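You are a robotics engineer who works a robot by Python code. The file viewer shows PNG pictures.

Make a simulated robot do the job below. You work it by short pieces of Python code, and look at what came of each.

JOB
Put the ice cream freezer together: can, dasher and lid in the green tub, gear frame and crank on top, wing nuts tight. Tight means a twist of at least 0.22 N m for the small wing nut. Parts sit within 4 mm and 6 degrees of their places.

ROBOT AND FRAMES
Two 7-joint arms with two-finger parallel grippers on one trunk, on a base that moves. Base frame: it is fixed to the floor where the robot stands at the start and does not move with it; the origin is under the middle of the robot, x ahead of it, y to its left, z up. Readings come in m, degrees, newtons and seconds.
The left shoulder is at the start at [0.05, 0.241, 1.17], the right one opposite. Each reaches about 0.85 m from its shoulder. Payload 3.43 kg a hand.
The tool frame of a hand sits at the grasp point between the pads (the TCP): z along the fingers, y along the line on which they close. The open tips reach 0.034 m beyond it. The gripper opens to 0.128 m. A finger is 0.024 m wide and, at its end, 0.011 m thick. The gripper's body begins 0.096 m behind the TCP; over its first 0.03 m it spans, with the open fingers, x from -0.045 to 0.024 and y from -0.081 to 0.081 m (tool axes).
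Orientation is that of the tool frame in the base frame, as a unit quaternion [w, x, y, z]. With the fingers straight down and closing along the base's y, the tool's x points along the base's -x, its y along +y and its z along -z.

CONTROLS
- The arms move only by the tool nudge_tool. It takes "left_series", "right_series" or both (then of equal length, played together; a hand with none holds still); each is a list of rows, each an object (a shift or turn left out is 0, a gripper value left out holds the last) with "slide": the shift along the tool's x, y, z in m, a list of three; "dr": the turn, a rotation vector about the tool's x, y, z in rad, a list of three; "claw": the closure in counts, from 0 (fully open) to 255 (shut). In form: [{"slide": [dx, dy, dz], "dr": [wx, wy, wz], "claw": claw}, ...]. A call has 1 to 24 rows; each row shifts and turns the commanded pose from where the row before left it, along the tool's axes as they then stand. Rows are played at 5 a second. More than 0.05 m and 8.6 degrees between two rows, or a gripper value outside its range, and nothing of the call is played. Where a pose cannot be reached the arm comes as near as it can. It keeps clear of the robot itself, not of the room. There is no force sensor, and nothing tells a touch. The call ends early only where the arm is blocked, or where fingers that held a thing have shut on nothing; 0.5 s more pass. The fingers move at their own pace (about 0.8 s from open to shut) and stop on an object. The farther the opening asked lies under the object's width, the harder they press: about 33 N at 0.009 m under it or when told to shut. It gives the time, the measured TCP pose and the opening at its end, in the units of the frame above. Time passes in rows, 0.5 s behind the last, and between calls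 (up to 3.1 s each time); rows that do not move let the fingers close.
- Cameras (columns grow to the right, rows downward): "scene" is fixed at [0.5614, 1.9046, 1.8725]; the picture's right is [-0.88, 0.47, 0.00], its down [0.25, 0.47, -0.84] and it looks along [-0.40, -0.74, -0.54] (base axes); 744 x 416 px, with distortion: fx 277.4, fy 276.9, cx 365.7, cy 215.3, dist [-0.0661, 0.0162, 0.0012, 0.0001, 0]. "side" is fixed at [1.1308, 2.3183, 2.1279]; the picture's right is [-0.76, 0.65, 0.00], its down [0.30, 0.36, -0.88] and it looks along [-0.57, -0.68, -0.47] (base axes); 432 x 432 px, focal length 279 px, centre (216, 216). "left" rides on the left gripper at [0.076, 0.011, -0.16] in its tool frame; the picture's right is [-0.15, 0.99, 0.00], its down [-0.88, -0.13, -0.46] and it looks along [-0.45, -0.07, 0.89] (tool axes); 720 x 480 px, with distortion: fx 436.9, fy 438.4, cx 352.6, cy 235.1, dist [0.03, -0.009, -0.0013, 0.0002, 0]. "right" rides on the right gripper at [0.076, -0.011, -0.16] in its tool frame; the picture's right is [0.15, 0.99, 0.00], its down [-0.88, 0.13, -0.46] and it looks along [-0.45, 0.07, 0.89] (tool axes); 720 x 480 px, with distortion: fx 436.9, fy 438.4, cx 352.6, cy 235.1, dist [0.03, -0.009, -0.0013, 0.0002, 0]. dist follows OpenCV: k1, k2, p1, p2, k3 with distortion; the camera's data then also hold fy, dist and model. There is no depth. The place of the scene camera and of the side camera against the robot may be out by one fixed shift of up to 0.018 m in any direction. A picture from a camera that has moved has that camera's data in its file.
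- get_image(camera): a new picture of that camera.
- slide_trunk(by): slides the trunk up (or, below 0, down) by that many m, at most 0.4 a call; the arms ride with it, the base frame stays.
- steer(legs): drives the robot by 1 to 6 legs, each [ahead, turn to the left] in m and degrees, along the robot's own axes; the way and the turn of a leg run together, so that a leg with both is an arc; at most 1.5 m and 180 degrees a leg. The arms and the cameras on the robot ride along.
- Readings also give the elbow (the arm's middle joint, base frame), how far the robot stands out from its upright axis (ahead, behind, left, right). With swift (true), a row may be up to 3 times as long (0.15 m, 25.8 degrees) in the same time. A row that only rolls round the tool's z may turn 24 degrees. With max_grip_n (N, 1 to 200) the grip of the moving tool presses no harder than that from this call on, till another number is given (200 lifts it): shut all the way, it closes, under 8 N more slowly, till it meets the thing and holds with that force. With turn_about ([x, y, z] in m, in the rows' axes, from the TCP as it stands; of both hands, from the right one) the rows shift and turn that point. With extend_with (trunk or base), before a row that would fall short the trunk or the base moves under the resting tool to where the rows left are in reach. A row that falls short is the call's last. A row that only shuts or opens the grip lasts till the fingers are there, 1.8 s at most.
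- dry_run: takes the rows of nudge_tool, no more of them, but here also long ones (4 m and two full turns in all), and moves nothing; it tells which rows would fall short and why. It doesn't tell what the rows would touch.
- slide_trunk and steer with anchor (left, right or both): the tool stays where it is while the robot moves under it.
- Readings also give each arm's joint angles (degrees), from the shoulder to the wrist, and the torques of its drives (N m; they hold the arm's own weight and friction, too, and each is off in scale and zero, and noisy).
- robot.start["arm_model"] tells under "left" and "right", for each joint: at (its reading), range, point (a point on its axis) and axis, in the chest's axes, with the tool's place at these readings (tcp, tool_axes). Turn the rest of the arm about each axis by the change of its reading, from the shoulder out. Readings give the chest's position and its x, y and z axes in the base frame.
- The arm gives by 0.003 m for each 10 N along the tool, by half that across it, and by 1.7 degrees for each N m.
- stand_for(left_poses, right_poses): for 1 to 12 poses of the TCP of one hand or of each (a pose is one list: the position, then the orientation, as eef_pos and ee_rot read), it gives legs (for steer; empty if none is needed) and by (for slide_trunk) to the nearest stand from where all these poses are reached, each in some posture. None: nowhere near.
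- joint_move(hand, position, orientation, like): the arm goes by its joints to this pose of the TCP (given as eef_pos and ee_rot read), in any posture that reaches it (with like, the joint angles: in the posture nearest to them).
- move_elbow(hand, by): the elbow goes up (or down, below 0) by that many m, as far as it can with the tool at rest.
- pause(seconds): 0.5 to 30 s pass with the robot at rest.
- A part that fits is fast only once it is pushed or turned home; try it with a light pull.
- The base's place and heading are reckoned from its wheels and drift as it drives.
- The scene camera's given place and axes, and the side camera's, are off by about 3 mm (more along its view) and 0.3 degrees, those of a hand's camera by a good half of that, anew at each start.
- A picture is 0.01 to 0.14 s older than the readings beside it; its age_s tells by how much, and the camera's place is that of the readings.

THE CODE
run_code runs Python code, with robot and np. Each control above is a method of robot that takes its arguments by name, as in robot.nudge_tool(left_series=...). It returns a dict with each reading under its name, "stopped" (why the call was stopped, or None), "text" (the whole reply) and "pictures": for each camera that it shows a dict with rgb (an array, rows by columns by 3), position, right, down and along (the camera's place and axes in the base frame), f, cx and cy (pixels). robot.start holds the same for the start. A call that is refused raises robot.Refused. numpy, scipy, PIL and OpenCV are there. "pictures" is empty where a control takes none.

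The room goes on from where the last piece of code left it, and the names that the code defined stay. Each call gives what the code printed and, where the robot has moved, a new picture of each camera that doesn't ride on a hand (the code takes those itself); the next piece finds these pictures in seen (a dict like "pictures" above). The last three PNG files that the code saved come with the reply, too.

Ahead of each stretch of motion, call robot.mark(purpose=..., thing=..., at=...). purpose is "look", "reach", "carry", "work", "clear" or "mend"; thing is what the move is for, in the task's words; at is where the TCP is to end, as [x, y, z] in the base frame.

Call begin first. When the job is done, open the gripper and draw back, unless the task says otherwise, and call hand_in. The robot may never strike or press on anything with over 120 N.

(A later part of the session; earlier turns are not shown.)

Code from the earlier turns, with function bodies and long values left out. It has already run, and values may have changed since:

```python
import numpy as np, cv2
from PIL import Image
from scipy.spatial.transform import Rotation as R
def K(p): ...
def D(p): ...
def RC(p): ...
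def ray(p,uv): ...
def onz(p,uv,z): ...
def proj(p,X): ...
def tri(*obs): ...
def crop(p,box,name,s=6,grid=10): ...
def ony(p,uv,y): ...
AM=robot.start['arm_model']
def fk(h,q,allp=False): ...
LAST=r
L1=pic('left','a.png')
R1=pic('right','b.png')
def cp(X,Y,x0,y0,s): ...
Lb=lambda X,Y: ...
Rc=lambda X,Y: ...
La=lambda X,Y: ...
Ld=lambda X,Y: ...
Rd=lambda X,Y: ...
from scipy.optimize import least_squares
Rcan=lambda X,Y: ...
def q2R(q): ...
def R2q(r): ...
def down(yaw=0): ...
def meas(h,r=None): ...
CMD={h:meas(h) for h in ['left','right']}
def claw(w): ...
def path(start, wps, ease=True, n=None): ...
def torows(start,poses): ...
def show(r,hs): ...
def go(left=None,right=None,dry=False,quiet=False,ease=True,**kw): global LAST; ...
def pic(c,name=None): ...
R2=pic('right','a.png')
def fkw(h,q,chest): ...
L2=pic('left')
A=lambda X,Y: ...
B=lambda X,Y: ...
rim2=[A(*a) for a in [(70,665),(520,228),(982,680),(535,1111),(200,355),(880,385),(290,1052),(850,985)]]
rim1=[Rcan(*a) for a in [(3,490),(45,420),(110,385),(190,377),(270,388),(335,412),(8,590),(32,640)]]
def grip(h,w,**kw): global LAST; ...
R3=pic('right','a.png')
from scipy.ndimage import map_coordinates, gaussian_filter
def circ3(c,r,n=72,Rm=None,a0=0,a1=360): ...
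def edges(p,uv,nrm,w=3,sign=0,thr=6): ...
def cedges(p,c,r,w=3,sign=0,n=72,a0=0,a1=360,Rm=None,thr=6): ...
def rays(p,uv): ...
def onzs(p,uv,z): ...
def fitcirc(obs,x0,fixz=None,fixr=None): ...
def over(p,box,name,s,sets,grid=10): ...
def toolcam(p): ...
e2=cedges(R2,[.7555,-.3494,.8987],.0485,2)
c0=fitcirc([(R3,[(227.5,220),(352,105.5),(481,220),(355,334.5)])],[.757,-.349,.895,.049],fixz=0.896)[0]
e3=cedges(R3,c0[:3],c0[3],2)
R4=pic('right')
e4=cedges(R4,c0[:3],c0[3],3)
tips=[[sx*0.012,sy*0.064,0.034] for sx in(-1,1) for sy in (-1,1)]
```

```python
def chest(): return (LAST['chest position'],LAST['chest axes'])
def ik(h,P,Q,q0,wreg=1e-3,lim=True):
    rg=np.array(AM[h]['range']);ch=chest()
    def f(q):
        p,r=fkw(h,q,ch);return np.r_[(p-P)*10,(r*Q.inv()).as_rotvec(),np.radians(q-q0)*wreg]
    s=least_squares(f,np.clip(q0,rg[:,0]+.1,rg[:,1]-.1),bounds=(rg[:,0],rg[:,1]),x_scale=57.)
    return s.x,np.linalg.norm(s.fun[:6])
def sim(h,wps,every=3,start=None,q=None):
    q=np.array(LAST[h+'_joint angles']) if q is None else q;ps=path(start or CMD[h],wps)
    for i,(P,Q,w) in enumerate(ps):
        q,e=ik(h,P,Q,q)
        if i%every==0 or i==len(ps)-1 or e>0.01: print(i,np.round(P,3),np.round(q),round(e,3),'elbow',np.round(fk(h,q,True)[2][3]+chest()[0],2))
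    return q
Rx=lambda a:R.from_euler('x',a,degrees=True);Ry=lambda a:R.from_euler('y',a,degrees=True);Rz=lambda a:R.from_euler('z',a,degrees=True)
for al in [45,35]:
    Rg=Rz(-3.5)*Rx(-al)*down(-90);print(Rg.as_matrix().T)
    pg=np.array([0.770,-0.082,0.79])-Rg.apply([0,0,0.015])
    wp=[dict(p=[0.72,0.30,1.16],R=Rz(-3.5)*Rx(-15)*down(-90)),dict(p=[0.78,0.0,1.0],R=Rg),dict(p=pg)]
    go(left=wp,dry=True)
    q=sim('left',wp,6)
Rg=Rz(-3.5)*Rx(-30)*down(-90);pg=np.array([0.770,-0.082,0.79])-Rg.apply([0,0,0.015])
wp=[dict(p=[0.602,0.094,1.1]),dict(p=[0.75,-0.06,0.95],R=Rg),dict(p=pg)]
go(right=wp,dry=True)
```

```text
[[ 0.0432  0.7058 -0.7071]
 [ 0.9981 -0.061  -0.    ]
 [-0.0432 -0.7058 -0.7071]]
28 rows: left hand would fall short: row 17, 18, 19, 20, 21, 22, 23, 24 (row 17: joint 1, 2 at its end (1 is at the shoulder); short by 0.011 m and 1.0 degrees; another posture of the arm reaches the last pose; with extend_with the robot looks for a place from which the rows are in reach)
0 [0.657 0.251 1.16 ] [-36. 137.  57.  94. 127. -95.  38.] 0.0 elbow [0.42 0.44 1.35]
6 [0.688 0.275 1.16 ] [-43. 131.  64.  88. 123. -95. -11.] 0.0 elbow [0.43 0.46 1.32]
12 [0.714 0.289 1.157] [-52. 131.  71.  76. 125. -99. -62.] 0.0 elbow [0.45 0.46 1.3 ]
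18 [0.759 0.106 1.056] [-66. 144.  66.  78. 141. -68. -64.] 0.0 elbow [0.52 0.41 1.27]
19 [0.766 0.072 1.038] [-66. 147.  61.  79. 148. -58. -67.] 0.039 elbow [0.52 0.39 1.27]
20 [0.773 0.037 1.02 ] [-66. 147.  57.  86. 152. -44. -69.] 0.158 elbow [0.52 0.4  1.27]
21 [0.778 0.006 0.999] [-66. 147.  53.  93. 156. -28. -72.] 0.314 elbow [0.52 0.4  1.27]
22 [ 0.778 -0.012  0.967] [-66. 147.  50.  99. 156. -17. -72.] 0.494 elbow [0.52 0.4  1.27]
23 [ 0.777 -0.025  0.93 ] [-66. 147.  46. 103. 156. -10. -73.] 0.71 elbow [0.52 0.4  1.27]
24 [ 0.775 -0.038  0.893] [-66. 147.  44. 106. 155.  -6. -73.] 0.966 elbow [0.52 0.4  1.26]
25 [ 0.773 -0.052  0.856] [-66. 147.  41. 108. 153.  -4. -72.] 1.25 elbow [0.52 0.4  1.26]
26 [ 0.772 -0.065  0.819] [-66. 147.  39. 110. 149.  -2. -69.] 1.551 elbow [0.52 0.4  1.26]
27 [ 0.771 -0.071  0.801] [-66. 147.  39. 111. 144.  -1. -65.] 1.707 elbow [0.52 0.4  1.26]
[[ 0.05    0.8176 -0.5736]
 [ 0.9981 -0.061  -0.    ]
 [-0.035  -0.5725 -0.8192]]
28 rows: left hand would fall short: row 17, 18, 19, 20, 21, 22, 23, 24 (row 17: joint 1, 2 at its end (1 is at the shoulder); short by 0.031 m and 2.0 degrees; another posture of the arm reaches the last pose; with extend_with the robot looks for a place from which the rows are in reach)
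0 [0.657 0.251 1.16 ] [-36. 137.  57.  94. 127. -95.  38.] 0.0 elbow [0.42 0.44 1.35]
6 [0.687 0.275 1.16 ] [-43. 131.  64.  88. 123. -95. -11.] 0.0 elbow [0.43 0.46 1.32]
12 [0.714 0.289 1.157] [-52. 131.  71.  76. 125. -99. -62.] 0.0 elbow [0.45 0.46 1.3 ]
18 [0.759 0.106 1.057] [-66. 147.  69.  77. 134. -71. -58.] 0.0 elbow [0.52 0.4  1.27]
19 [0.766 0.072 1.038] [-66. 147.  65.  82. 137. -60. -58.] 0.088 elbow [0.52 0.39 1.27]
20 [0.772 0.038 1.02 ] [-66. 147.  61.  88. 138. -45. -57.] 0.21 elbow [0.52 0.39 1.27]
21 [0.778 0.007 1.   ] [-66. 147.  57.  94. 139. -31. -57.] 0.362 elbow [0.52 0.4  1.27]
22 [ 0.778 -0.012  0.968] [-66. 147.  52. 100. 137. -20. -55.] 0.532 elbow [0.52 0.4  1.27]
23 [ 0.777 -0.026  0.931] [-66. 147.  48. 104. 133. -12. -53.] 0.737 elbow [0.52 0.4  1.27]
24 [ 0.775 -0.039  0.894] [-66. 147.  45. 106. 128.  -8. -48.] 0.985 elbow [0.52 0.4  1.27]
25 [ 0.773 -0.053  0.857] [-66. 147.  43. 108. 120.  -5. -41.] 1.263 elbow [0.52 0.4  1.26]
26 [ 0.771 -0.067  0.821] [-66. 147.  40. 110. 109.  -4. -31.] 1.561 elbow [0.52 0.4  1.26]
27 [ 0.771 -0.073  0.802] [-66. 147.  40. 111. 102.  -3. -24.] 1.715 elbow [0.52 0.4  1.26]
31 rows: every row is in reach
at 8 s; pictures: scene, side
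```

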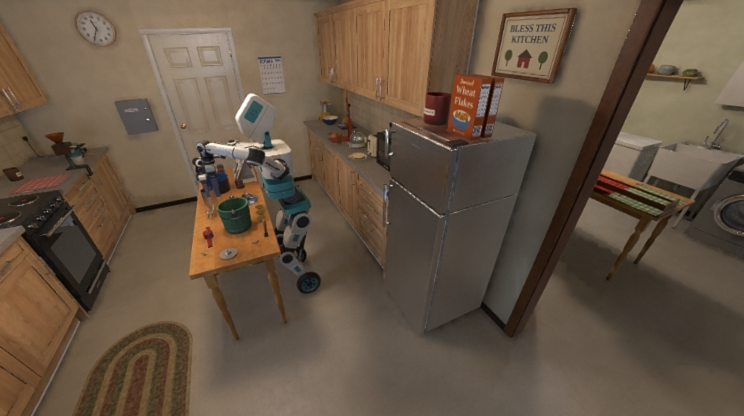

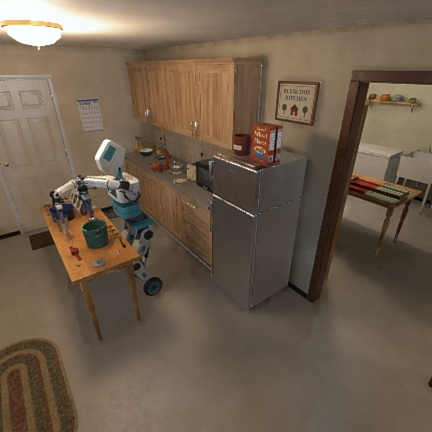

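```python
qL,e=ik('left',np.array([0.63,0.33,1.13]),down(0),np.array([120,50,-100,90,110,-100,30.]));print(qL,e)
q0=np.array(LAST['left_joint angles'])
for u in np.linspace(0,1,7):
    P,M,pts=fk('left',q0+(qL-q0)*u,True);print(P+chest()[0],M[:,2],pts[3]+chest()[0])
sim('left',[dict(p=[0.698,0.38,0.81]),dict(p=[0.66,0.3,1.04]),dict(p=[0.601,0.093,1.04]),dict(p=[0.601,0.093,0.96]),dict(p=[0.8,0.12,1.04]),dict(p=[0.8,0.12,0.81])],5,start=(np.array([0.63,0.33,1.13]),down(0)),q=qL)
for al in [30,34,38]:
    Rg=Rz(-3.5)*Rx(-al)*down(-90);pg=np.array([0.770,-0.084,0.79])-Rg.apply([0,0,0.018])
    Ri=Rx(90-al)*down(-90);pi=np.array([0.601,0.093,0.94])-Ri.apply([0,0,0.018])
    wp=[dict(p=[0.602,0.094,1.1]),dict(p=[0.75,-0.06,0.95],R=Rg),dict(p=pg),dict(p=[0.76,-0.07,0.9]),dict(p=[0.7,-0.02,1.14],R=Ri),dict(p=pi+[0,0,0.2]),dict(p=pi)]
    go(right=wp,dry=True)
    go(right=wp[:3],dry=True)
    if al==34: sim('right',wp,4)
```

```text
[ 126.7226   62.1116  -99.9011  101.6353  111.7458 -108.5643   41.9071] 4.05793640163638e-07
[0.6536 0.2512 1.1608] [ 0.0013 -0.0015 -1.    ] [0.4213 0.4387 1.3568]
[0.6166 0.3943 1.1947] [ 0.1069  0.     -0.9943] [0.3176 0.4896 1.3495]
[0.5694 0.4695 1.1669] [ 0.1536 -0.1435 -0.9777] [0.2542 0.5271 1.288 ]
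[0.5633 0.467  1.1134] [ 0.1433 -0.3271 -0.9341] [0.2538 0.5476 1.2138]
[0.5902 0.4129 1.0848] [ 0.0619 -0.4121 -0.909 ] [0.3056 0.5496 1.1728]
[0.6166 0.3537 1.0934] [-0.0177 -0.3022 -0.9531] [0.3712 0.5345 1.1914]
[0.6284 0.332  1.13  ] [-0. -0. -1.] [0.4052 0.5055 1.2634]
0 [0.634 0.333 1.111] [ 125.   63. -101.  103.  110. -106.   41.] 0.0 elbow [0.4  0.51 1.26]
5 [0.675 0.363 0.917] [ 105.   65. -112.  101.   95.  -81.   34.] 0.0 elbow [0.42 0.51 1.2 ]
10 [0.684 0.351 0.893] [ 102.   62. -113.   99.   94.  -77.   36.] 0.0 elbow [0.43 0.51 1.19]
15 [0.648 0.26  1.04 ] [ 117.   55. -104.  108.  107.  -93.   52.] 0.0 elbow [0.45 0.48 1.25]
20 [0.601 0.093 1.013] [ 114.   31. -102.  114.  110.  -83.   79.] 0.0 elbow [0.53 0.38 1.28]
25 [0.736 0.111 1.014] [ 109.   24. -103.   82.  108.  -87.   56.] 0.0 elbow [0.55 0.35 1.26]
30 [0.8  0.12 0.91] [  97.   17. -107.   63.  103.  -79.   44.] 0.0 elbow [0.57 0.31 1.2 ]
33 [0.8  0.12 0.81] [  87.   14. -110.   58.   99.  -70.   43.] 0.0 elbow [0.58 0.3  1.14]
54 rows: every row is in reach
31 rows: every row is in reach
54 rows: every row is in reach
31 rows: right hand would fall short: row 23, 24 (row 23: the arm would meet the robot's body; short by 0.009 m and 0.0 degrees; the last pose is in reach with the trunk moved by -0.05 m; with extend_with the robot looks for a place from which the rows are in reach)
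0 [ 0.752 -0.331  0.897] [ 90.  50. -96.  81.  91. -84.  31.] 0.0 elbow [ 0.49 -0.47  1.17]
4 [ 0.704 -0.195  0.962] [ 96.  41. -94.  96.  95. -90.  55.] 0.0 elbow [ 0.52 -0.43  1.2 ]
8 [ 0.656 -0.058  1.027] [103.  22. -89.  96. 103. -94.  75.] 0.0 elbow [ 0.56 -0.34  1.24]
12 [0.609 0.076 1.091] [110.  -1. -84.  81. 109. -98.  84.] 0.0 elbow [ 0.56 -0.21  1.28]
16 [0.642 0.053 1.06 ] [112.  -3. -93.  79. 105. -98. 105.] 0.0 elbow [ 0.56 -0.2   1.28]
20 [0.686 0.006 1.015] [ 110.   -5. -103.   73.  102. -100.  126.] 0.0 elbow [ 0.56 -0.19  1.27]
24 [ 0.731 -0.04   0.969] [ 103.  -10. -113.   57.   99. -103.  142.] 0.0 elbow [ 0.57 -0.17  1.23]
28 [ 0.763 -0.069  0.859] [  87.  -17. -122.   33.   94.  -98.  142.] 0.0 elbow [ 0.56 -0.13  1.14]
32 [ 0.758 -0.068  0.904] [  94.  -13. -118.   43.   96. -101.  146.] 0.0 elbow [ 0.57 -0.15  1.18]
36 [ 0.739 -0.053  0.983] [ 104.   12. -102.   73.  105.  -88.  151.] 0.0 elbow [ 0.57 -0.29  1.24]
40 [ 0.719 -0.036  1.062] [102.  30. -89.  87. 115. -75. 148.] 0.0 elbow [ 0.54 -0.38  1.23]
44 [ 0.695 -0.015  1.135] [ 92.  42. -76.  97. 127. -60. 140.] 0.0 elbow [ 0.52 -0.43  1.18]
48 [0.601 0.078 1.128] [ 99.  35. -83. 115. 114. -43. 166.] 0.0 elbow [ 0.53 -0.41  1.21]
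52 [0.601 0.078 0.97 ] [ 84.  36. -96. 116.  98. -29. 160.] 0.0 elbow [ 0.53 -0.41  1.14]
53 [0.601 0.078 0.95 ] [ 81.  35. -97. 115.  96. -28. 159.] 0.0 elbow [ 0.53 -0.41  1.13]
54 rows: right hand would fall short: row 13, 14 (row 13: the arm would meet the robot's body; short by 0.057 m and 0.0 degrees; another posture of the arm reaches the last pose; with extend_with the robot looks for a place from which the rows are in reach)
31 rows: right hand would fall short: row 22, 23, 24 (row 22: the arm would meet the robot's body; short by 0.018 m and 0.0 degrees; the last pose is in reach with the trunk moved by -0.15 m; with extend_with the robot looks for a place from which the rows are in reach)
at 8 s; pictures: scene, side
```

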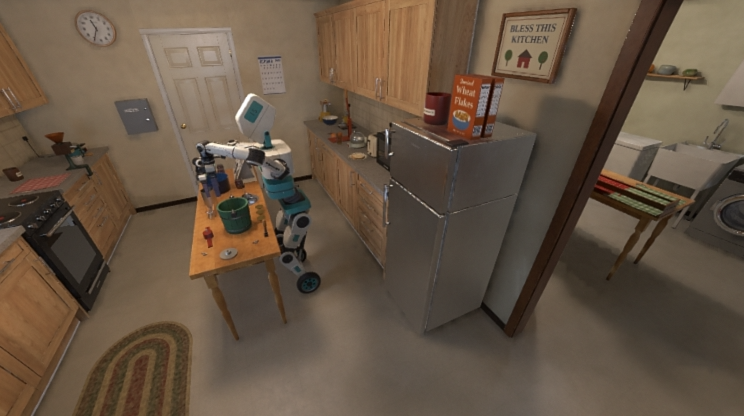

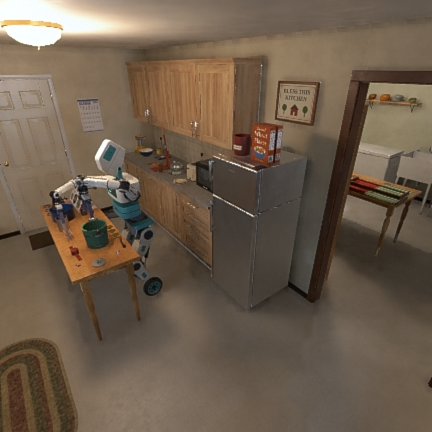

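```python
robot.mark(purpose='clear',thing='green tub',at=[0.63,0.32,1.14])
qL,e=ik('left',np.array([0.63,0.32,1.14]),down(0),np.array([130,58,-97,100,114,-104,45.]));print(qL,e)
r=robot.joint_move(hand='left',position=[0.63,0.32,1.14],orientation=R2q(down(0)),like=[float(x) for x in qL]);LAST=r
CMD['left']=(np.array([0.63,0.32,1.14]),down(0));show(r,['left','right'])
L3=pic('left','a.png')
```

```text
[ 128.1192   60.2427 -100.2439  100.9143  113.2885 -108.8001   43.1544] 5.272504818506618e-08
left pos [0.6309 0.3212 1.1397] err mm [ 0.9  1.2 -0.3] rot err [-0.11  0.23  0.  ] w 0.1279
   q [129.1, 60.0, -101.9, 100.7, 113.7, -108.2, 42.8] tau [13.18, -4.03, 8.04, -2.98, -0.07, -0.1, 0.08] elbow [0.4109, 0.4956, 1.2765]
right pos [ 0.7575 -0.3491  0.8873] err mm [-1.  -1.1 -1.7] rot err [ 0.11 -0.11  0.23] w 0.0945
   q [88.4, 50.1, -96.0, 77.8, 90.6, -82.6, 27.2] tau [14.62, 0.4, 5.92, -0.07, 0.01, 0.07, -0.01] elbow [0.4852, -0.4688, 1.161]
   t 13.3 chest [0.2234, -0.0003, 1.1692] stopped None
at 13 s; pictures: scene, side, a.png
```

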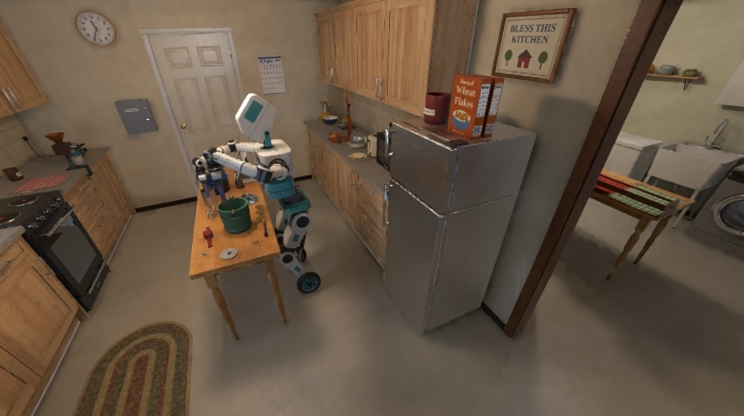

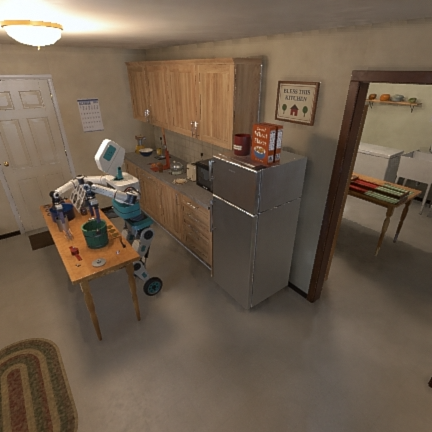

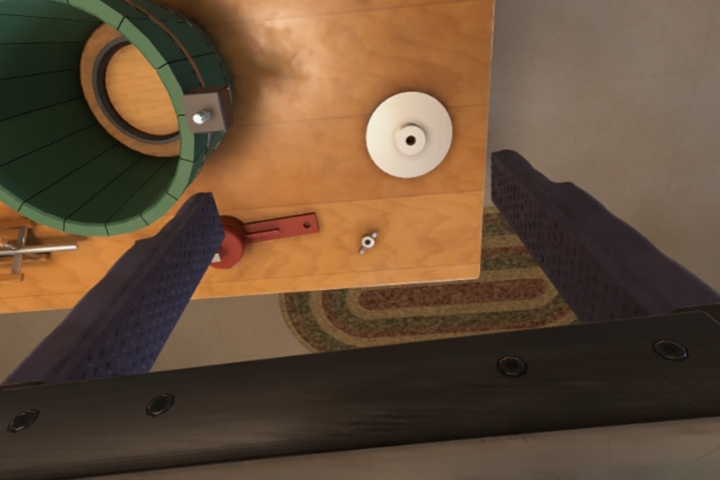

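```python
wp=[dict(p=[0.75,-0.335,1.0],b=0.06),dict(p=[0.68,-0.17,1.118],b=0.06),dict(p=[0.601,0.094,1.118],b=0.025),dict(p=[0.601,0.094,1.04])]
r=go(right=wp,dry=True)
if 'every row is in reach' in r['text']:
    robot.mark(purpose='carry',thing='can',at=[0.601,0.093,0.902])
    go(right=wp)
    R5=pic('right','a.png');L5=pic('left','b.png')
```

```text
19 rows: every row is in reach
right pos [0.6033 0.0929 1.0387] err mm [ 2.3 -1.1 -1.3] rot err [ 0.11 -0.11  0.23] w 0.0945
   q [108.4, -3.3, -90.6, 83.5, 108.4, -90.3, 86.2] tau [14.55, 2.47, 7.04, -1.98, 0.03, 0.01, -0.04] elbow [0.5633, -0.2076, 1.2657]
   t 17.6 chest [0.2235, -0.0003, 1.169] stopped None
at 18 s; pictures: scene, side, a.png, b.png
```

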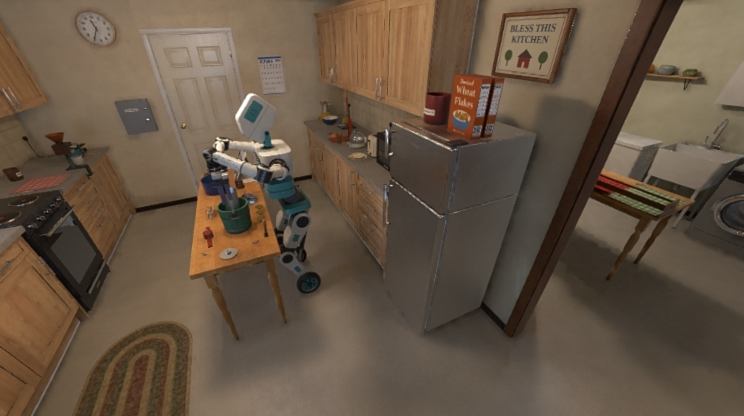

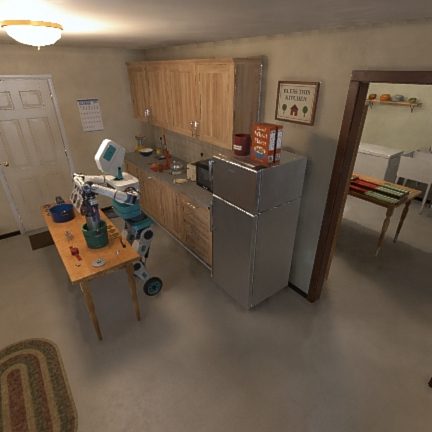

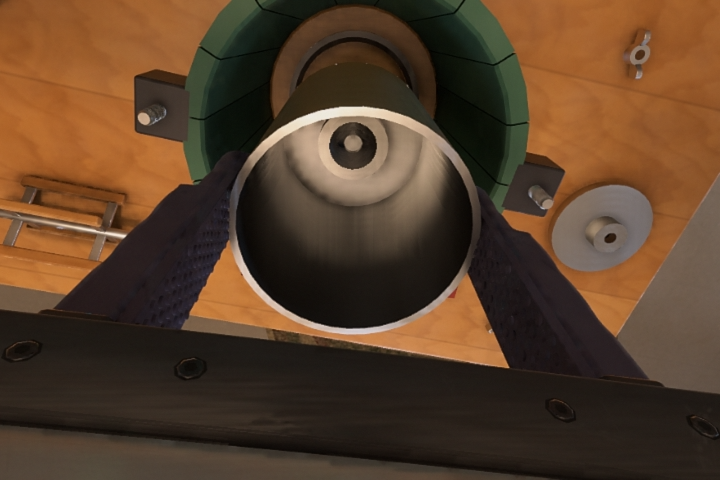

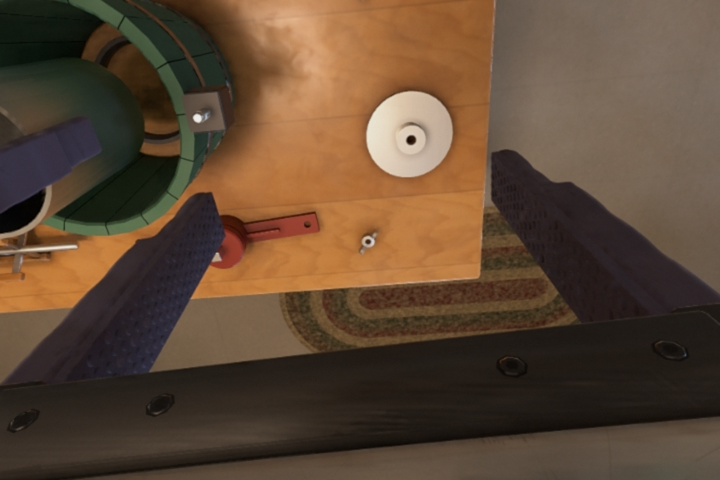

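```python
C=np.array([0.6009,0.0935])
obs={}
for nm,z,rr,sg in [('ring outer',0.789,0.058,1),('floor',0.776,0.073,-1)]:
    pass
over(R5,(250,0,460,130),'a.png',6,[circ3([*C,0.7805],0.049),circ3([*C,0.789],0.0532)])
over(R1,(370,100,505,215),'b.png',8,[circ3([*C,0.7805],0.049),circ3([*C,0.789],0.0532)])
a=crop(R5,(120,60,200,150),'c.png',7);b=crop(R5,(490,140,570,230),'c.png',7)
Image.fromarray(np.hstack([a,b])).save('c.png')
```

```text
at 18 s; pictures: a.png, b.png, c.png
```

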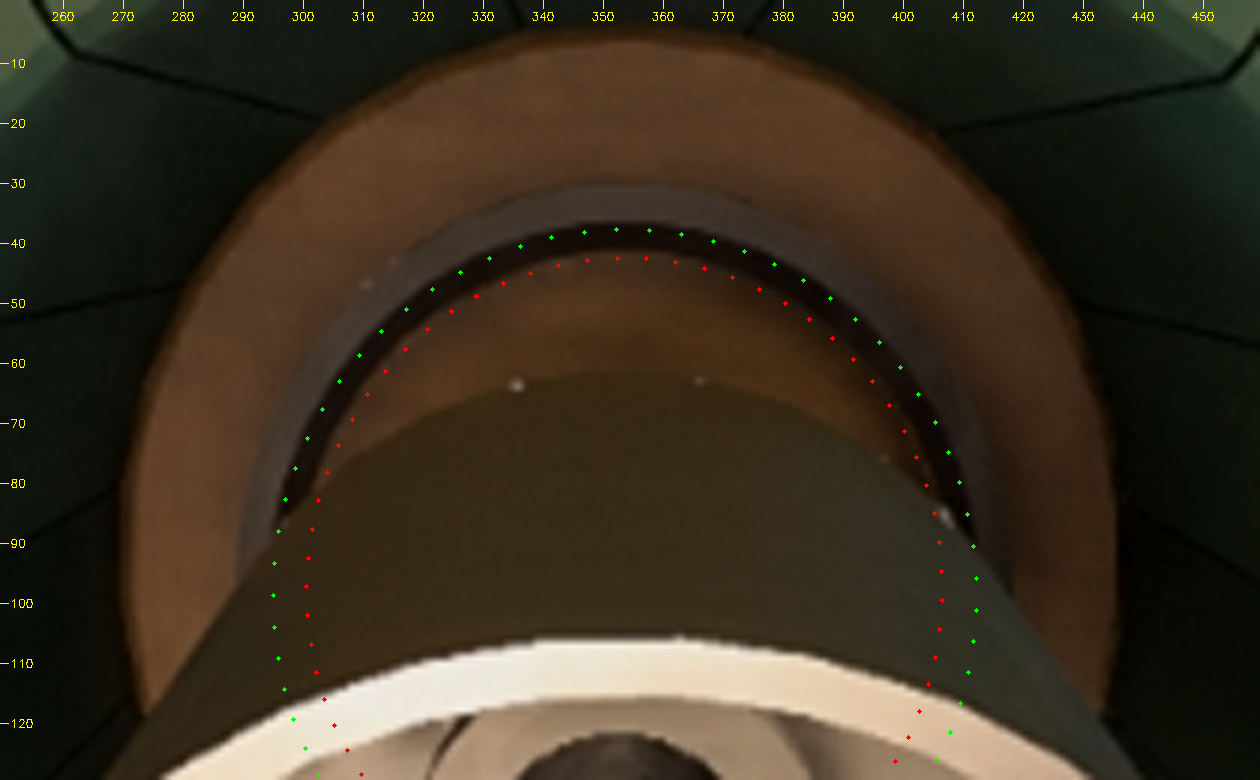

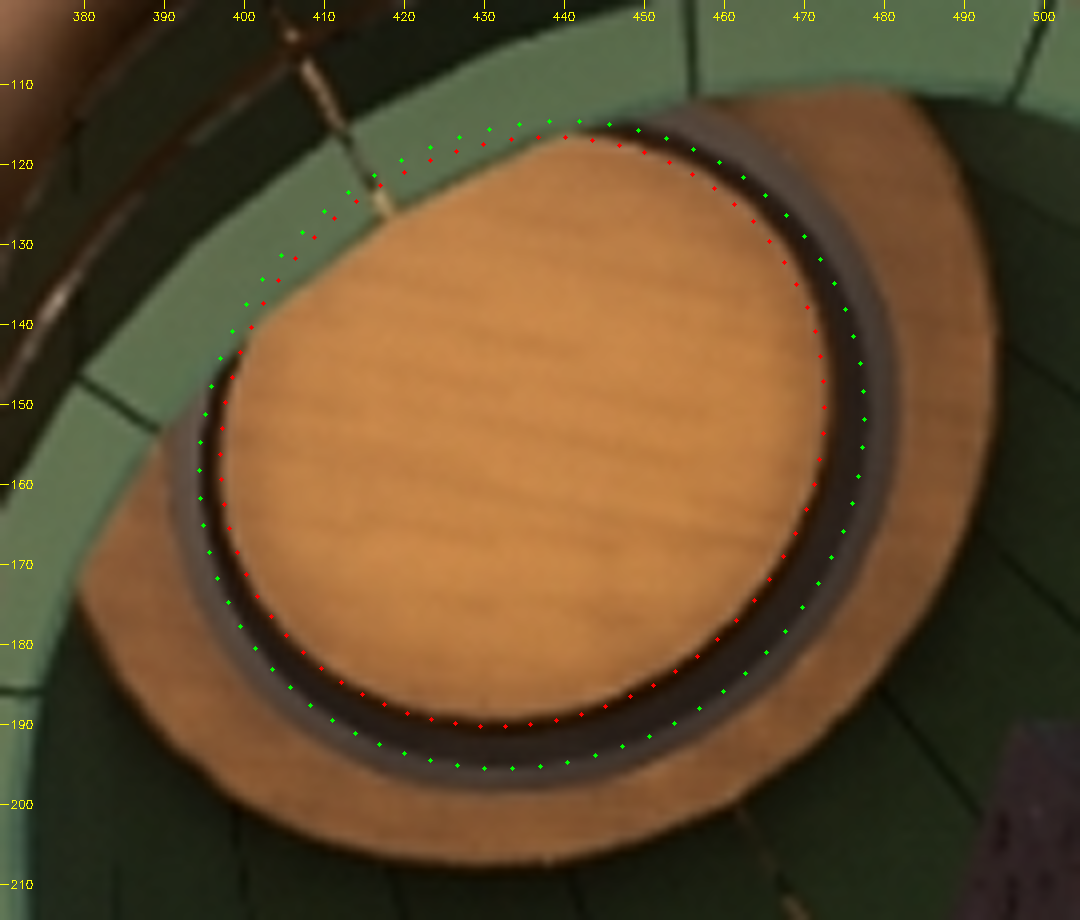

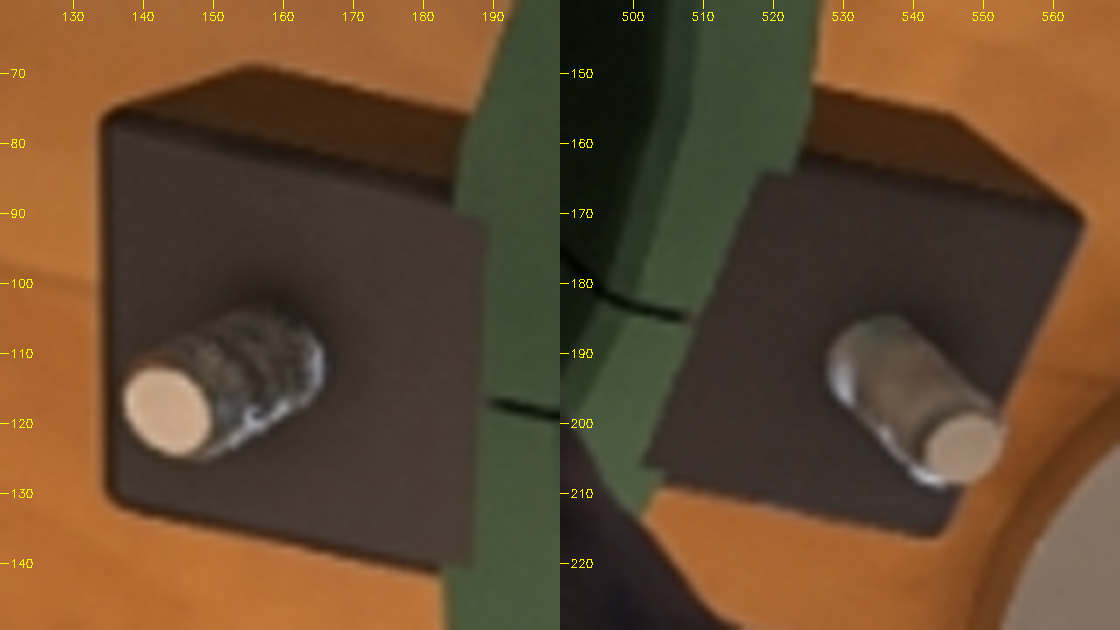

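```python
PICS={'L0':P0left,'R0':P0right,'L1':L1,'R1':R1,'R2':R2,'R3':R3,'L3':L3,'R5':R5}
def cfit(p,c,r,w=2,sign=0,it=3,fixr=None,**kw):
    c=np.array(c,float)
    for _ in range(it):
        e=cedges(p,c,r,w,sign,36,**kw)
        x,res,n=fitcirc([(p,e)],[*c,r],fixz=c[2],fixr=fixr);c=x[:3];r=x[3]
    return c,r,res,e
seeds={'studL':(0.963,.0033,-1,{'L0':(333,306.5),'L1':(286.25,66),'R1':(581.75,234.25),'L3':(197.5,118.5),'R5':(547,203.5)}),
'studR':(0.963,.0033,-1,{'R1':(349.5,189.5),'R5':(143.3,118.2)}),
'lid':(0.788,.0055,1,{'L0':(469.5,267.5),'L1':(468,105),'R1':(618,248.75),'L3':(410.5,140.5),'R5':(610,238)}),
'nutA':(0.772,.0085,-1,{'L0':(432,151.3),'R1':(638.3,121),'R5':(639,54)}),
'nutB':(0.772,.004,1,{'L1':(416.5,211.3),'L3':(367.5,242)}),
'holeL':(0.768,.005,1,{'L0':(374.8,325.3),'L1':(356.3,193.8),'R1':(492.25,286),'L3':(306.5,225.5)}),
'holeR':(0.768,.005,1,{'R1':(348.5,271.25),'R2':(697.5,220.5)}),
'sock':(0.772,.0151,1,{'R2':(344.5,122.3),'R3':(352,145)}),
'canrim':(0.897,.0485,0,{'R2':tuple(proj(R2,[.757,-.349,.896])[0]),'R3':tuple(proj(R3,[.7587,-.3483,.896])[0])})}
OBS={};tiles=[]
for k,(z,rr,sg,d) in seeds.items():
    for pn,uv in d.items():
        p=PICS[pn];c,r_,res,e=cfit(p,onz(p,uv,z),rr,1.5,sg)
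        u=proj(p,c)[0];OBS[(k,pn)]=u;print(k,pn,np.round(u-uv,2),c,round(r_,4),res,len(e))
OBS[('sq','L1')]=np.array(La(418,392));OBS[('sq','R1')]=np.array(Rc(428,884))
OBS[('corner','L0')]=np.array((556,27.));OBS[('corner','R0')]=np.array((700,208.))
for nm,d in {'bLni':{'L1':Lb(1068,184),'R1':Rc(980,521),'R5':cp(758-560,171,490,140,7),'L0':cp(711,541,140,150,4)},'bRni':{'L1':Lb(106,271),'R1':Rc(199,360),'R5':cp(489,219,120,60,7)},'bRfi':{'L1':Lb(163,418),'R1':Rc(174,478),'R5':cp(472,568,120,60,7)}}.items():
    for pn,uv in d.items(): OBS[(nm,pn)]=np.array(uv)
```

```text
studL L0 [0.08 0.43] [0.6103 0.2056 0.963 ] 0.003 0.04 36
studL L1 [0.01 0.09] [0.6089 0.205  0.963 ] 0.0031 0.05 36
studL R1 [0.69 0.75] [0.6087 0.2082 0.963 ] 0.0029 0.11 35
studL L3 [-0.46  0.04] [0.6087 0.2053 0.963 ] 0.0033 0.1 36
studL R5 [0.24 0.33] [0.6091 0.2082 0.963 ] 0.0031 0.03 35
studR R1 [0.01 0.27] [ 0.5942 -0.0185  0.963 ] 0.0032 0.03 36
studR R5 [0.12 0.04] [ 0.5944 -0.0207  0.963 ] 0.0031 0.03 36
lid L0 [-0.    0.32] [0.6979 0.3797 0.788 ] 0.0053 0.06 36
lid L1 [-0.72 -0.05] [0.6975 0.3791 0.788 ] 0.0056 0.04 36
lid R1 [0.08 0.23] [0.6971 0.3803 0.788 ] 0.0058 0.03 36
lid L3 [-0.14 -0.36] [0.697  0.3786 0.788 ] 0.0056 0.04 36
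lid R5 [-0.1  -0.25] [0.6978 0.3813 0.788 ] 0.0059 0.06 36
nutA L0 [0.01 0.02] [0.5269 0.3402 0.772 ] 0.0085 0.14 36
nutA R1 [-0.06  0.14] [0.5253 0.3405 0.772 ] 0.0084 0.15 36
nutA R5 [0.55 0.42] [0.5256 0.3412 0.772 ] 0.0085 0.08 34
nutB L1 [0.   0.07] [0.8321 0.3103 0.772 ] 0.0038 0.04 36
nutB L3 [-0.18 -0.25] [0.8309 0.3103 0.772 ] 0.0036 0.04 36
holeL L0 [0.12 0.32] [0.7962 0.2338 0.768 ] 0.004 0.18 36
holeL L1 [0.26 0.15] [0.7963 0.233  0.768 ] 0.0049 0.13 36
holeL R1 [0.19 0.2 ] [0.7956 0.2322 0.768 ] 0.0044 0.07 36
holeL L3 [-0.11 -0.99] [0.7952 0.2329 0.768 ] 0.0046 0.09 36
holeR R1 [-0.06  0.15] [0.8007 0.0074 0.768 ] 0.0046 0.2 36
holeR R2 [0.17 0.13] [0.8018 0.0106 0.768 ] 0.0045 0.19 36
sock R2 [-0.09  0.65] [ 0.7575 -0.3493  0.772 ] 0.015 0.07 36
sock R3 [0.04 1.05] [ 0.7587 -0.3485  0.772 ] 0.0152 0.07 36
canrim R2 [0.19 0.32] [ 0.7569 -0.3489  0.897 ] 0.0481 0.06 36
canrim R3 [-0.07  0.02] [ 0.7582 -0.3484  0.897 ] 0.0483 0.04 33
at 18 s; pictures: none, as the robot has not moved
```

```python
MNT={'left':np.zeros(6),'right':np.zeros(6)}
def corr(p,m=None,n=None,odo=None):
    m=MNT[p['h']] if m is None else m
    if n is not None: m=m+n
    Rm=RC(p);pos=p['position']+Rm@m[:3];Rm=Rm@R.from_rotvec(m[3:]).as_matrix()
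    if odo is not None:
        Z=R.from_rotvec([0,0,odo[2]]).as_matrix();pos=Z@pos+[odo[0],odo[1],0];Rm=Z@Rm
    c=dict(p);c['position']=pos;c['right'],c['down'],c['along']=Rm.T;return c
a=[crop(R3,(190,130,230,210),'a.png',8),crop(R3,(470,175,510,255),'a.png',8),crop(L3,(195,175,235,255),'a.png',8),crop(P0left,(475,135,515,215),'a.png',8)]
Image.fromarray(np.hstack(a)).save('a.png')
def BA(extra=None,ne=0,x0e=None,verbose=True):
    names=sorted({k for k,_ in OBS});pn=sorted({q for _,q in OBS})
    X0=[tri(*[(PICS[q],u) for (kk,q),u in OBS.items() if kk==k])[0] for k in names]
    x0=np.r_[np.zeros(15+6*len(pn)),np.ravel(X0),x0e if ne else []]
    def un(x): return {'left':x[:6],'right':x[6:12]},x[12:15],dict(zip(pn,x[15:15+6*len(pn)].reshape(-1,6))),dict(zip(names,x[15+6*len(pn):len(x)-ne].reshape(-1,3))),x[len(x)-ne:]
    sm=np.array([.002,.002,.004,.0035,.0035,.0035]);sn=np.array([.0006]*3+[.0014]*3)
    def f(x):
        m,o,n,X,E=un(x);cams={q:corr(PICS[q],m[PICS[q]['h']],n[q],o if q in('L0','R0') else None) for q in pn}
        r=[(proj(cams[q],X[k])[0]-u)/0.35 for (k,q),u in OBS.items()]+[m['left']/sm,m['right']/sm,o/[.002,.002,.004]]+[v/sn for v in n.values()]
        if extra: r+=extra(m,X,E,cams)
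        return np.concatenate(r)
    s=least_squares(f,x0,x_scale=1e-3,loss='soft_l1',f_scale=2);m,o,n,X,E=un(s.x)
    sd=un(np.sqrt(np.diag(np.linalg.inv(s.jac.T@s.jac))))
    if verbose:
        print('rms',np.sqrt(np.mean(s.fun**2)),'max',np.abs(s.fun).max());
        for h in m: print(h,m[h][:3]*1000,np.degrees(m[h][3:]),'sd',sd[0][h][:3]*1000)
        print('odo',o,'E',E)
        for k in X: print(k,X[k],np.round(sd[3][k]*1000,1))
    return m,X,E,n
def ex(m,X,E,cams): return [np.array([(X['studL'][2]-X['studR'][2])/.0002,(X['holeL'][2]-X['holeR'][2])/.0005,(X['bLni'][2]-X['bRni'][2])/.0003,(X['nutA'][2]-X['nutB'][2])/.0005]),(X['sock'][:2]-X['canrim'][:2])/.0002]
m,X,E,n=BA(ex)
```

```text
rms 0.4716739328248875 max 3.3742358761290756
left [ 0.5344  0.1342 -2.3165] [-0.0509 -0.1298  0.0705] sd [1.6066 1.5277 3.0101]
right [-0.4969 -0.2736  1.9688] [-0.0806  0.0738 -0.0927] sd [1.6031 1.5326 3.0131]
odo [-0.0008  0.0002 -0.0003] E []
bLni [0.5929 0.1903 0.946 ] [2.  1.6 2.9]
bRfi [ 0.6086 -0.0034  0.9472] [2.  1.7 2.9]
bRni [ 0.5806 -0.0019  0.9458] [2.  1.7 2.9]
canrim [ 0.756  -0.3491  0.9011] [2.8 1.7 5.1]
corner [0.4067 0.4908 0.7601] [2.4 3.3 5.7]
holeL [0.7957 0.2321 0.7693] [2.3 1.9 3.1]
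holeR [0.8013 0.0082 0.7693] [2.2 1.9 3.1]
lid [0.6968 0.3785 0.7903] [2.3 2.1 3.3]
nutA [0.5263 0.3396 0.7724] [2.2 2.1 3.4]
nutB [0.8321 0.3096 0.7724] [2.7 2.1 3.4]
sock [ 0.756  -0.3492  0.7829] [2.8 1.7 7.8]
sq [0.7985 0.1203 0.8248] [2.3 1.8 3.3]
studL [0.6079 0.2054 0.9664] [2.  1.6 2.9]
studR [ 0.5939 -0.0187  0.9664] [2.  1.7 2.9]
at 18 s; pictures: a.png
```

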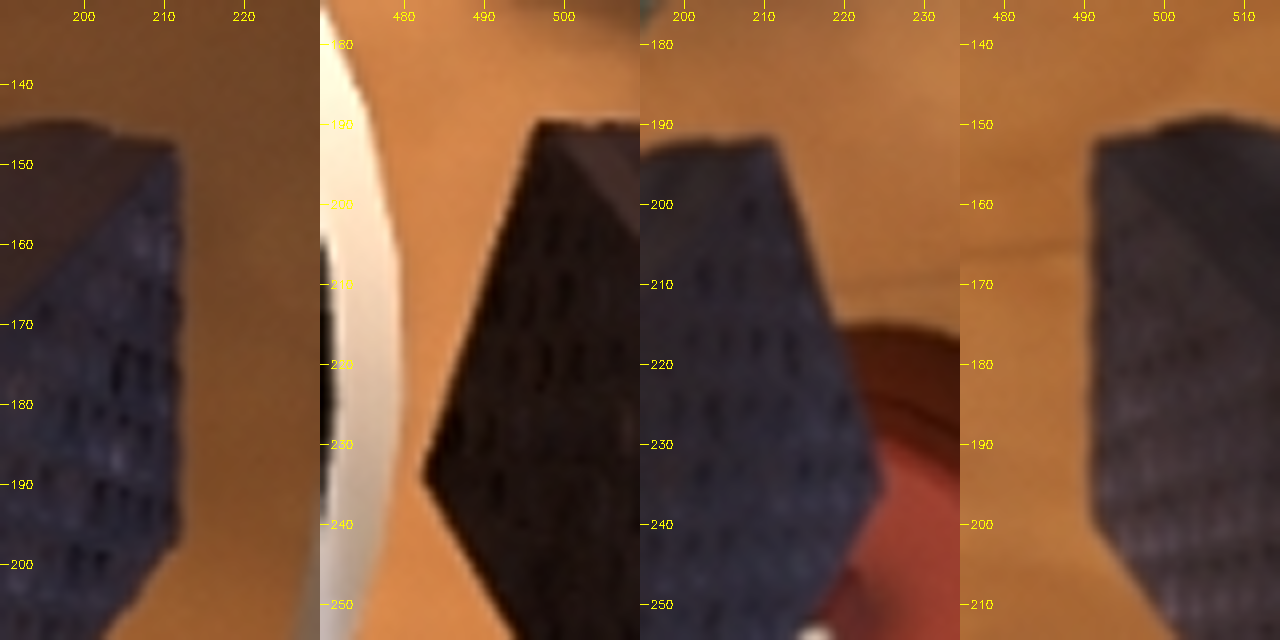

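```python
TC={}
for h,ps in [('left',[P0left,L1,L2,L3,L5]),('right',[P0right,R1,R2,R3,R4,R5])]:
    ts=[toolcam(p) for p in ps];c=dict(ts[0]);c['position']=np.mean([t['position'] for t in ts],0)
    print(h,np.array([t['position'] for t in ts]))
    c['right'],c['down'],c['along']=R.concatenate([R.from_matrix(RC(t)) for t in ts]).mean().as_matrix().T;TC[h]=c
TIP={'right':{(1,-1):(212.0,147.75),(-1,-1):(212.4,197.0),(1,1):(496.6,189.6),(-1,1):(482.1,234.6)},
'left':{(1,-1):(211.5,191.6),(-1,-1):(225.5,235.5),(1,1):(490.75,151.75),(-1,1):(490.5,199.75)}}
def ex2(m,X,E,cams):
    r=ex(m,X,E,cams)+[(E-[.012,.064,.034])/[.001,.0007,.0007]]
    for h in TIP:
        c=corr(TC[h],m[h])
        for (sx,sy),u in TIP[h].items(): r.append((proj(c,E*[sx,sy,1])[0]-u)/0.6)
    return r
m,X,E,n=BA(ex2,3,[.012,.064,.034]);MNT.update(m)
def tcam(p):
    c=corr(TC[p['h']]);c['rgb']=p['rgb'];return c
t=tcam(R5);e=cedges(t,[0,0,-0.012],0.048,6);print(fitcirc([(t,e)],[0,0,-.012,.048],fixr=0.048))
```

```text
left [[ 0.0763  0.0107 -0.1572]
 [ 0.0753  0.0106 -0.1575]
 [ 0.0753  0.0107 -0.1574]
 [ 0.076   0.0099 -0.1567]
 [ 0.0761  0.0101 -0.1567]]
right [[ 0.0757 -0.0106 -0.1605]
 [ 0.0761 -0.0125 -0.159 ]
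 [ 0.0761 -0.0114 -0.1586]
 [ 0.075  -0.011  -0.1597]
 [ 0.0748 -0.0111 -0.1598]
 [ 0.0766 -0.012  -0.1602]]
rms 0.4815569817070829 max 3.3391548736769243
left [ 1.2392 -0.5812 -0.4413] [-0.021  -0.0513  0.0077] sd [0.4928 0.5702 1.9115]
right [-0.8891 -1.1054  5.2686] [-0.0732  0.15   -0.1631] sd [0.4055 0.5578 1.8952]
odo [-0.0015 -0.0002 -0.0003] E [0.0116 0.0644 0.0338]
bLni [0.5934 0.1909 0.9425] [0.8 0.5 1.8]
bRfi [ 0.6093 -0.0031  0.9438] [0.8 0.5 1.9]
bRni [ 0.5813 -0.0017  0.9424] [0.8 0.5 1.9]
canrim [ 0.7571 -0.3491  0.8971] [1.9 0.6 4.6]
corner [0.4061 0.4927 0.755 ] [1.4 2.3 4.8]
holeL [0.7965 0.2333 0.7654] [1.2 0.9 2.1]
holeR [0.802  0.009  0.7655] [1.1 0.9 2.1]
lid [0.6973 0.38   0.7863] [1.2 1.  2.3]
nutA [0.5264 0.3408 0.7683] [1.1 1.  2.4]
nutB [0.8331 0.3111 0.7683] [1.6 1.  2.4]
sock [ 0.7571 -0.3492  0.7784] [2.  0.6 7.4]
sq [0.7994 0.1213 0.821 ] [1.3 0.7 2.3]
studL [0.6084 0.206  0.9629] [0.8 0.5 1.8]
studR [ 0.5947 -0.0185  0.9629] [0.8 0.5 1.8]
(array([-0.0009,  0.0001, -0.0099,  0.048 ]), 0.46, 60)
at 18 s; pictures: none, as the robot has not moved
```

```python
robot.mark(purpose='carry',thing='can',at=[0.6007,0.0937,0.902])
go(right=[dict(p=[0.5998,0.0946,0.93],v=0.035),dict(p=[0.5998,0.0946,0.902],v=0.008)])
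R6=pic('right','a.png');L6=pic('left','b.png')
t=tcam(R6);c,r_,res,e=cfit(t,[-0.0009,0,-0.0099],0.048,3);print(fitcirc([(t,e)],[0,0,-.012,.048],fixr=0.048))
t=tcam(R5);c,r_,res,e=cfit(t,[-0.0009,0,-0.0099],0.048,3);print(fitcirc([(t,e)],[0,0,-.012,.048],fixr=0.048))
print(corr(R6)['position'],corr(R5)['position'])
```

```text
right pos [0.6007 0.0935 0.9081] err mm [ 0.9 -1.1  6.1] rot err [ 0.11 -0.11  0.23] w 0.0945
   q [96.6, -4.5, -101.7, 86.4, 97.5, -78.3, 88.9] tau [9.07, -0.28, 3.26, -0.76, -0.3, 0.53, 0.03] elbow [0.5739, -0.1994, 1.2019]
   t 19.3 chest [0.221, -0.001, 1.1698] stopped None
(array([-0.0013,  0.    , -0.0057,  0.048 ]), 0.05, 36)
(array([-0.0008, -0.0002, -0.0103,  0.048 ]), 0.24, 23)
[0.527  0.0813 1.0605] [0.5279 0.0796 1.1935]
at 19 s; pictures: scene, side, a.png, b.png
```

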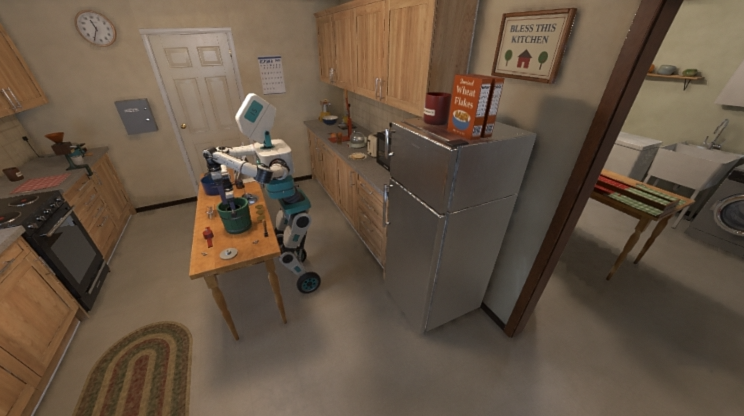

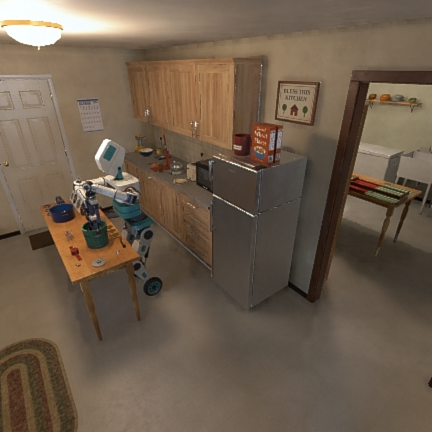

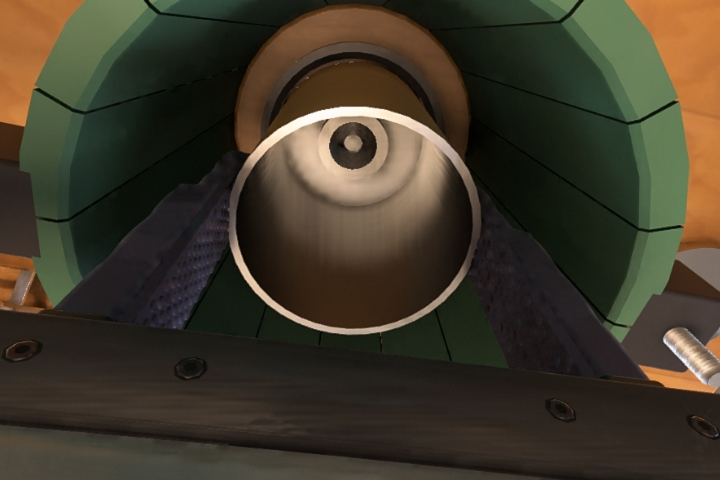

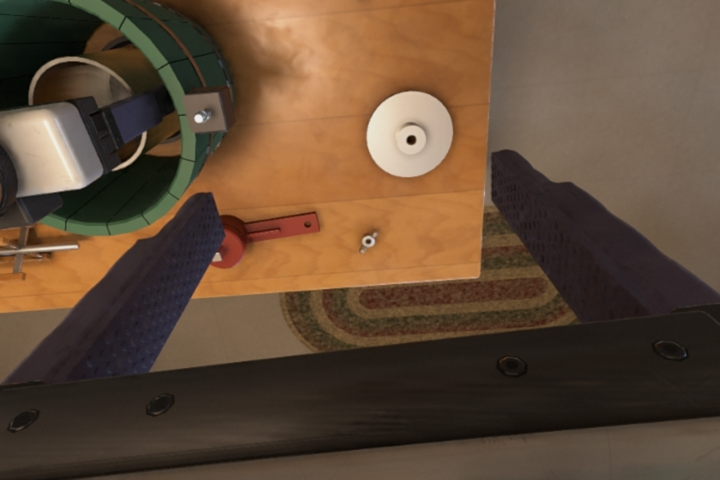

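```python
al=42
Rg=Rz(-3.5)*Rx(-al)*down(-90);pg=np.array([0.770,-0.084,0.788])-Rg.apply([0,0,0.015])
wp=[dict(p=[0.775,0.03,0.98],R=Rg),dict(p=pg)]
q=sim('left',wp,4)
for sgn,psi in [(1,180),(-1,-170)]:
    Ri=Rz(psi)*Rx(90-al)*down(-90);pi=np.array([0.6015,0.0937,0.94])-Ri.apply([0,0,0.015])
    Rm=Rx(-45)*down(-90)*Rz(-90*sgn)
    print('sgn',sgn,'dasher dir mid',(Rm*Rg.inv()).apply([0,-1,0]))
    sim('left',[dict(p=[0.775,-0.03,0.98]),dict(p=[0.72,0.05,1.10],R=Rm),dict(p=pi+[0,0,.2],R=Ri),dict(p=pi)],5,start=(pg,Rg),q=q)
```

```text
0 [0.635 0.309 1.134] [ 128.   60. -101.  101.  113. -106.   40.] 0.0 elbow [0.41 0.5  1.27]
4 [0.678 0.225 1.087] [118.  57. -98. 105. 112. -86.  19.] 0.0 elbow [0.44 0.49 1.25]
8 [0.72  0.14  1.041] [104.  50. -95.  99. 113. -69.  -9.] 0.0 elbow [0.48 0.46 1.22]
12 [0.763 0.055 0.994] [ 90.  36. -89.  81. 119. -64. -46.] 0.0 elbow [0.53 0.41 1.17]
16 [ 0.773 -0.025  0.884] [ 77.  21. -90.  66. 117. -56. -61.] 0.0 elbow [0.56 0.33 1.11]
19 [ 0.771 -0.074  0.799] [ 69.  10. -91.  52. 116. -52. -68.] 0.0 elbow [0.56 0.27 1.06]
sgn 1 dasher dir mid [ 0.7418 -0.4291 -0.5154]
0 [ 0.771 -0.069  0.818] [ 71.  12. -91.  55. 116. -52. -66.] 0.0 elbow [0.56 0.28 1.07]
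5 [ 0.77  -0.024  0.986] [ 88.  24. -88.  71. 120. -62. -48.] 0.0 elbow [0.56 0.35 1.16]
10 [0.75  0.006 1.034] [ 95.  31. -91.  80. 127. -62. -11.] 0.0 elbow [0.55 0.38 1.19]
15 [0.729 0.037 1.081] [103.  39. -96.  88. 133. -61.  27.] 0.0 elbow [0.52 0.42 1.23]
20 [0.691 0.063 1.112] [ 113.   46. -102.   97.  139.  -60.   63.] 0.0 elbow [0.48 0.45 1.25]
25 [0.643 0.086 1.132] [ 123.   54. -108.  107.  144.  -58.  100.] 0.0 elbow [0.44 0.48 1.27]
30 [0.602 0.105 1.125] [ 131.   62. -116.  118.  145.  -55.  131.] 0.0 elbow [0.4  0.51 1.27]
35 [0.602 0.105 0.95 ] [ 110.   61. -126.  121.  134.  -35.  117.] 0.0 elbow [0.43 0.5  1.21]
sgn -1 dasher dir mid [-0.7418 -0.5154 -0.4291]
0 [ 0.771 -0.069  0.818] [ 71.  12. -91.  55. 116. -52. -66.] 0.0 elbow [0.56 0.28 1.07]
5 [ 0.77  -0.024  0.987] [ 87.  24. -87.  72. 119. -63. -58.] 0.0 elbow [0.56 0.35 1.16]
10 [0.748 0.009 1.038] [ 88.  32. -80.  82. 116. -66. -89.] 0.0 elbow [0.54 0.39 1.17]
15 [0.724 0.042 1.088] [  89.   39.  -73.   90.  117.  -72. -122.] 0.0 elbow [0.52 0.42 1.17]
20 [0.679 0.069 1.117] [  88.   47.  -66.  103.  115.  -73. -150.] 0.0 elbow [0.49 0.46 1.17]
25 [0.625 0.093 1.139] [  63.   40.  -26.  117.  101.  -94. -172.] 0.0 elbow [0.5  0.43 1.07]
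26 [0.616 0.097 1.142] [  56.   22.   -9.  120.   90. -115. -172.] 0.056 elbow [0.52 0.35 1.02]
27 [0.608 0.101 1.141] [  57.   23.   -9.  123.   91. -115. -172.] 0.15 elbow [0.52 0.36 1.03]
28 [0.6   0.105 1.126] [  54.   24.   -9.  127.   90. -115. -172.] 0.199 elbow [0.51 0.36 1.02]
29 [0.6   0.105 1.088] [  52.   40.  -20.  132.   90.  -97. -172.] 0.257 elbow [0.47 0.43 1.03]
30 [0.6   0.105 1.048] [ 105.   69.  -95.  140.   90.  -47. -172.] 0.286 elbow [0.4  0.52 1.2 ]
31 [0.6   0.105 1.009] [ 140.   59. -147.  141.   83.  -18. -172.] 0.245 elbow [0.39 0.5  1.29]
32 [0.6   0.105 0.97 ] [ 131.   58. -147.  138.   75.  -15. -172.] 0.204 elbow [0.41 0.5  1.27]
33 [0.6   0.105 0.95 ] [ 127.   58. -147.  136.   72.  -13. -172.] 0.184 elbow [0.42 0.5  1.26]
at 19 s; pictures: none, as the robot has not moved
```

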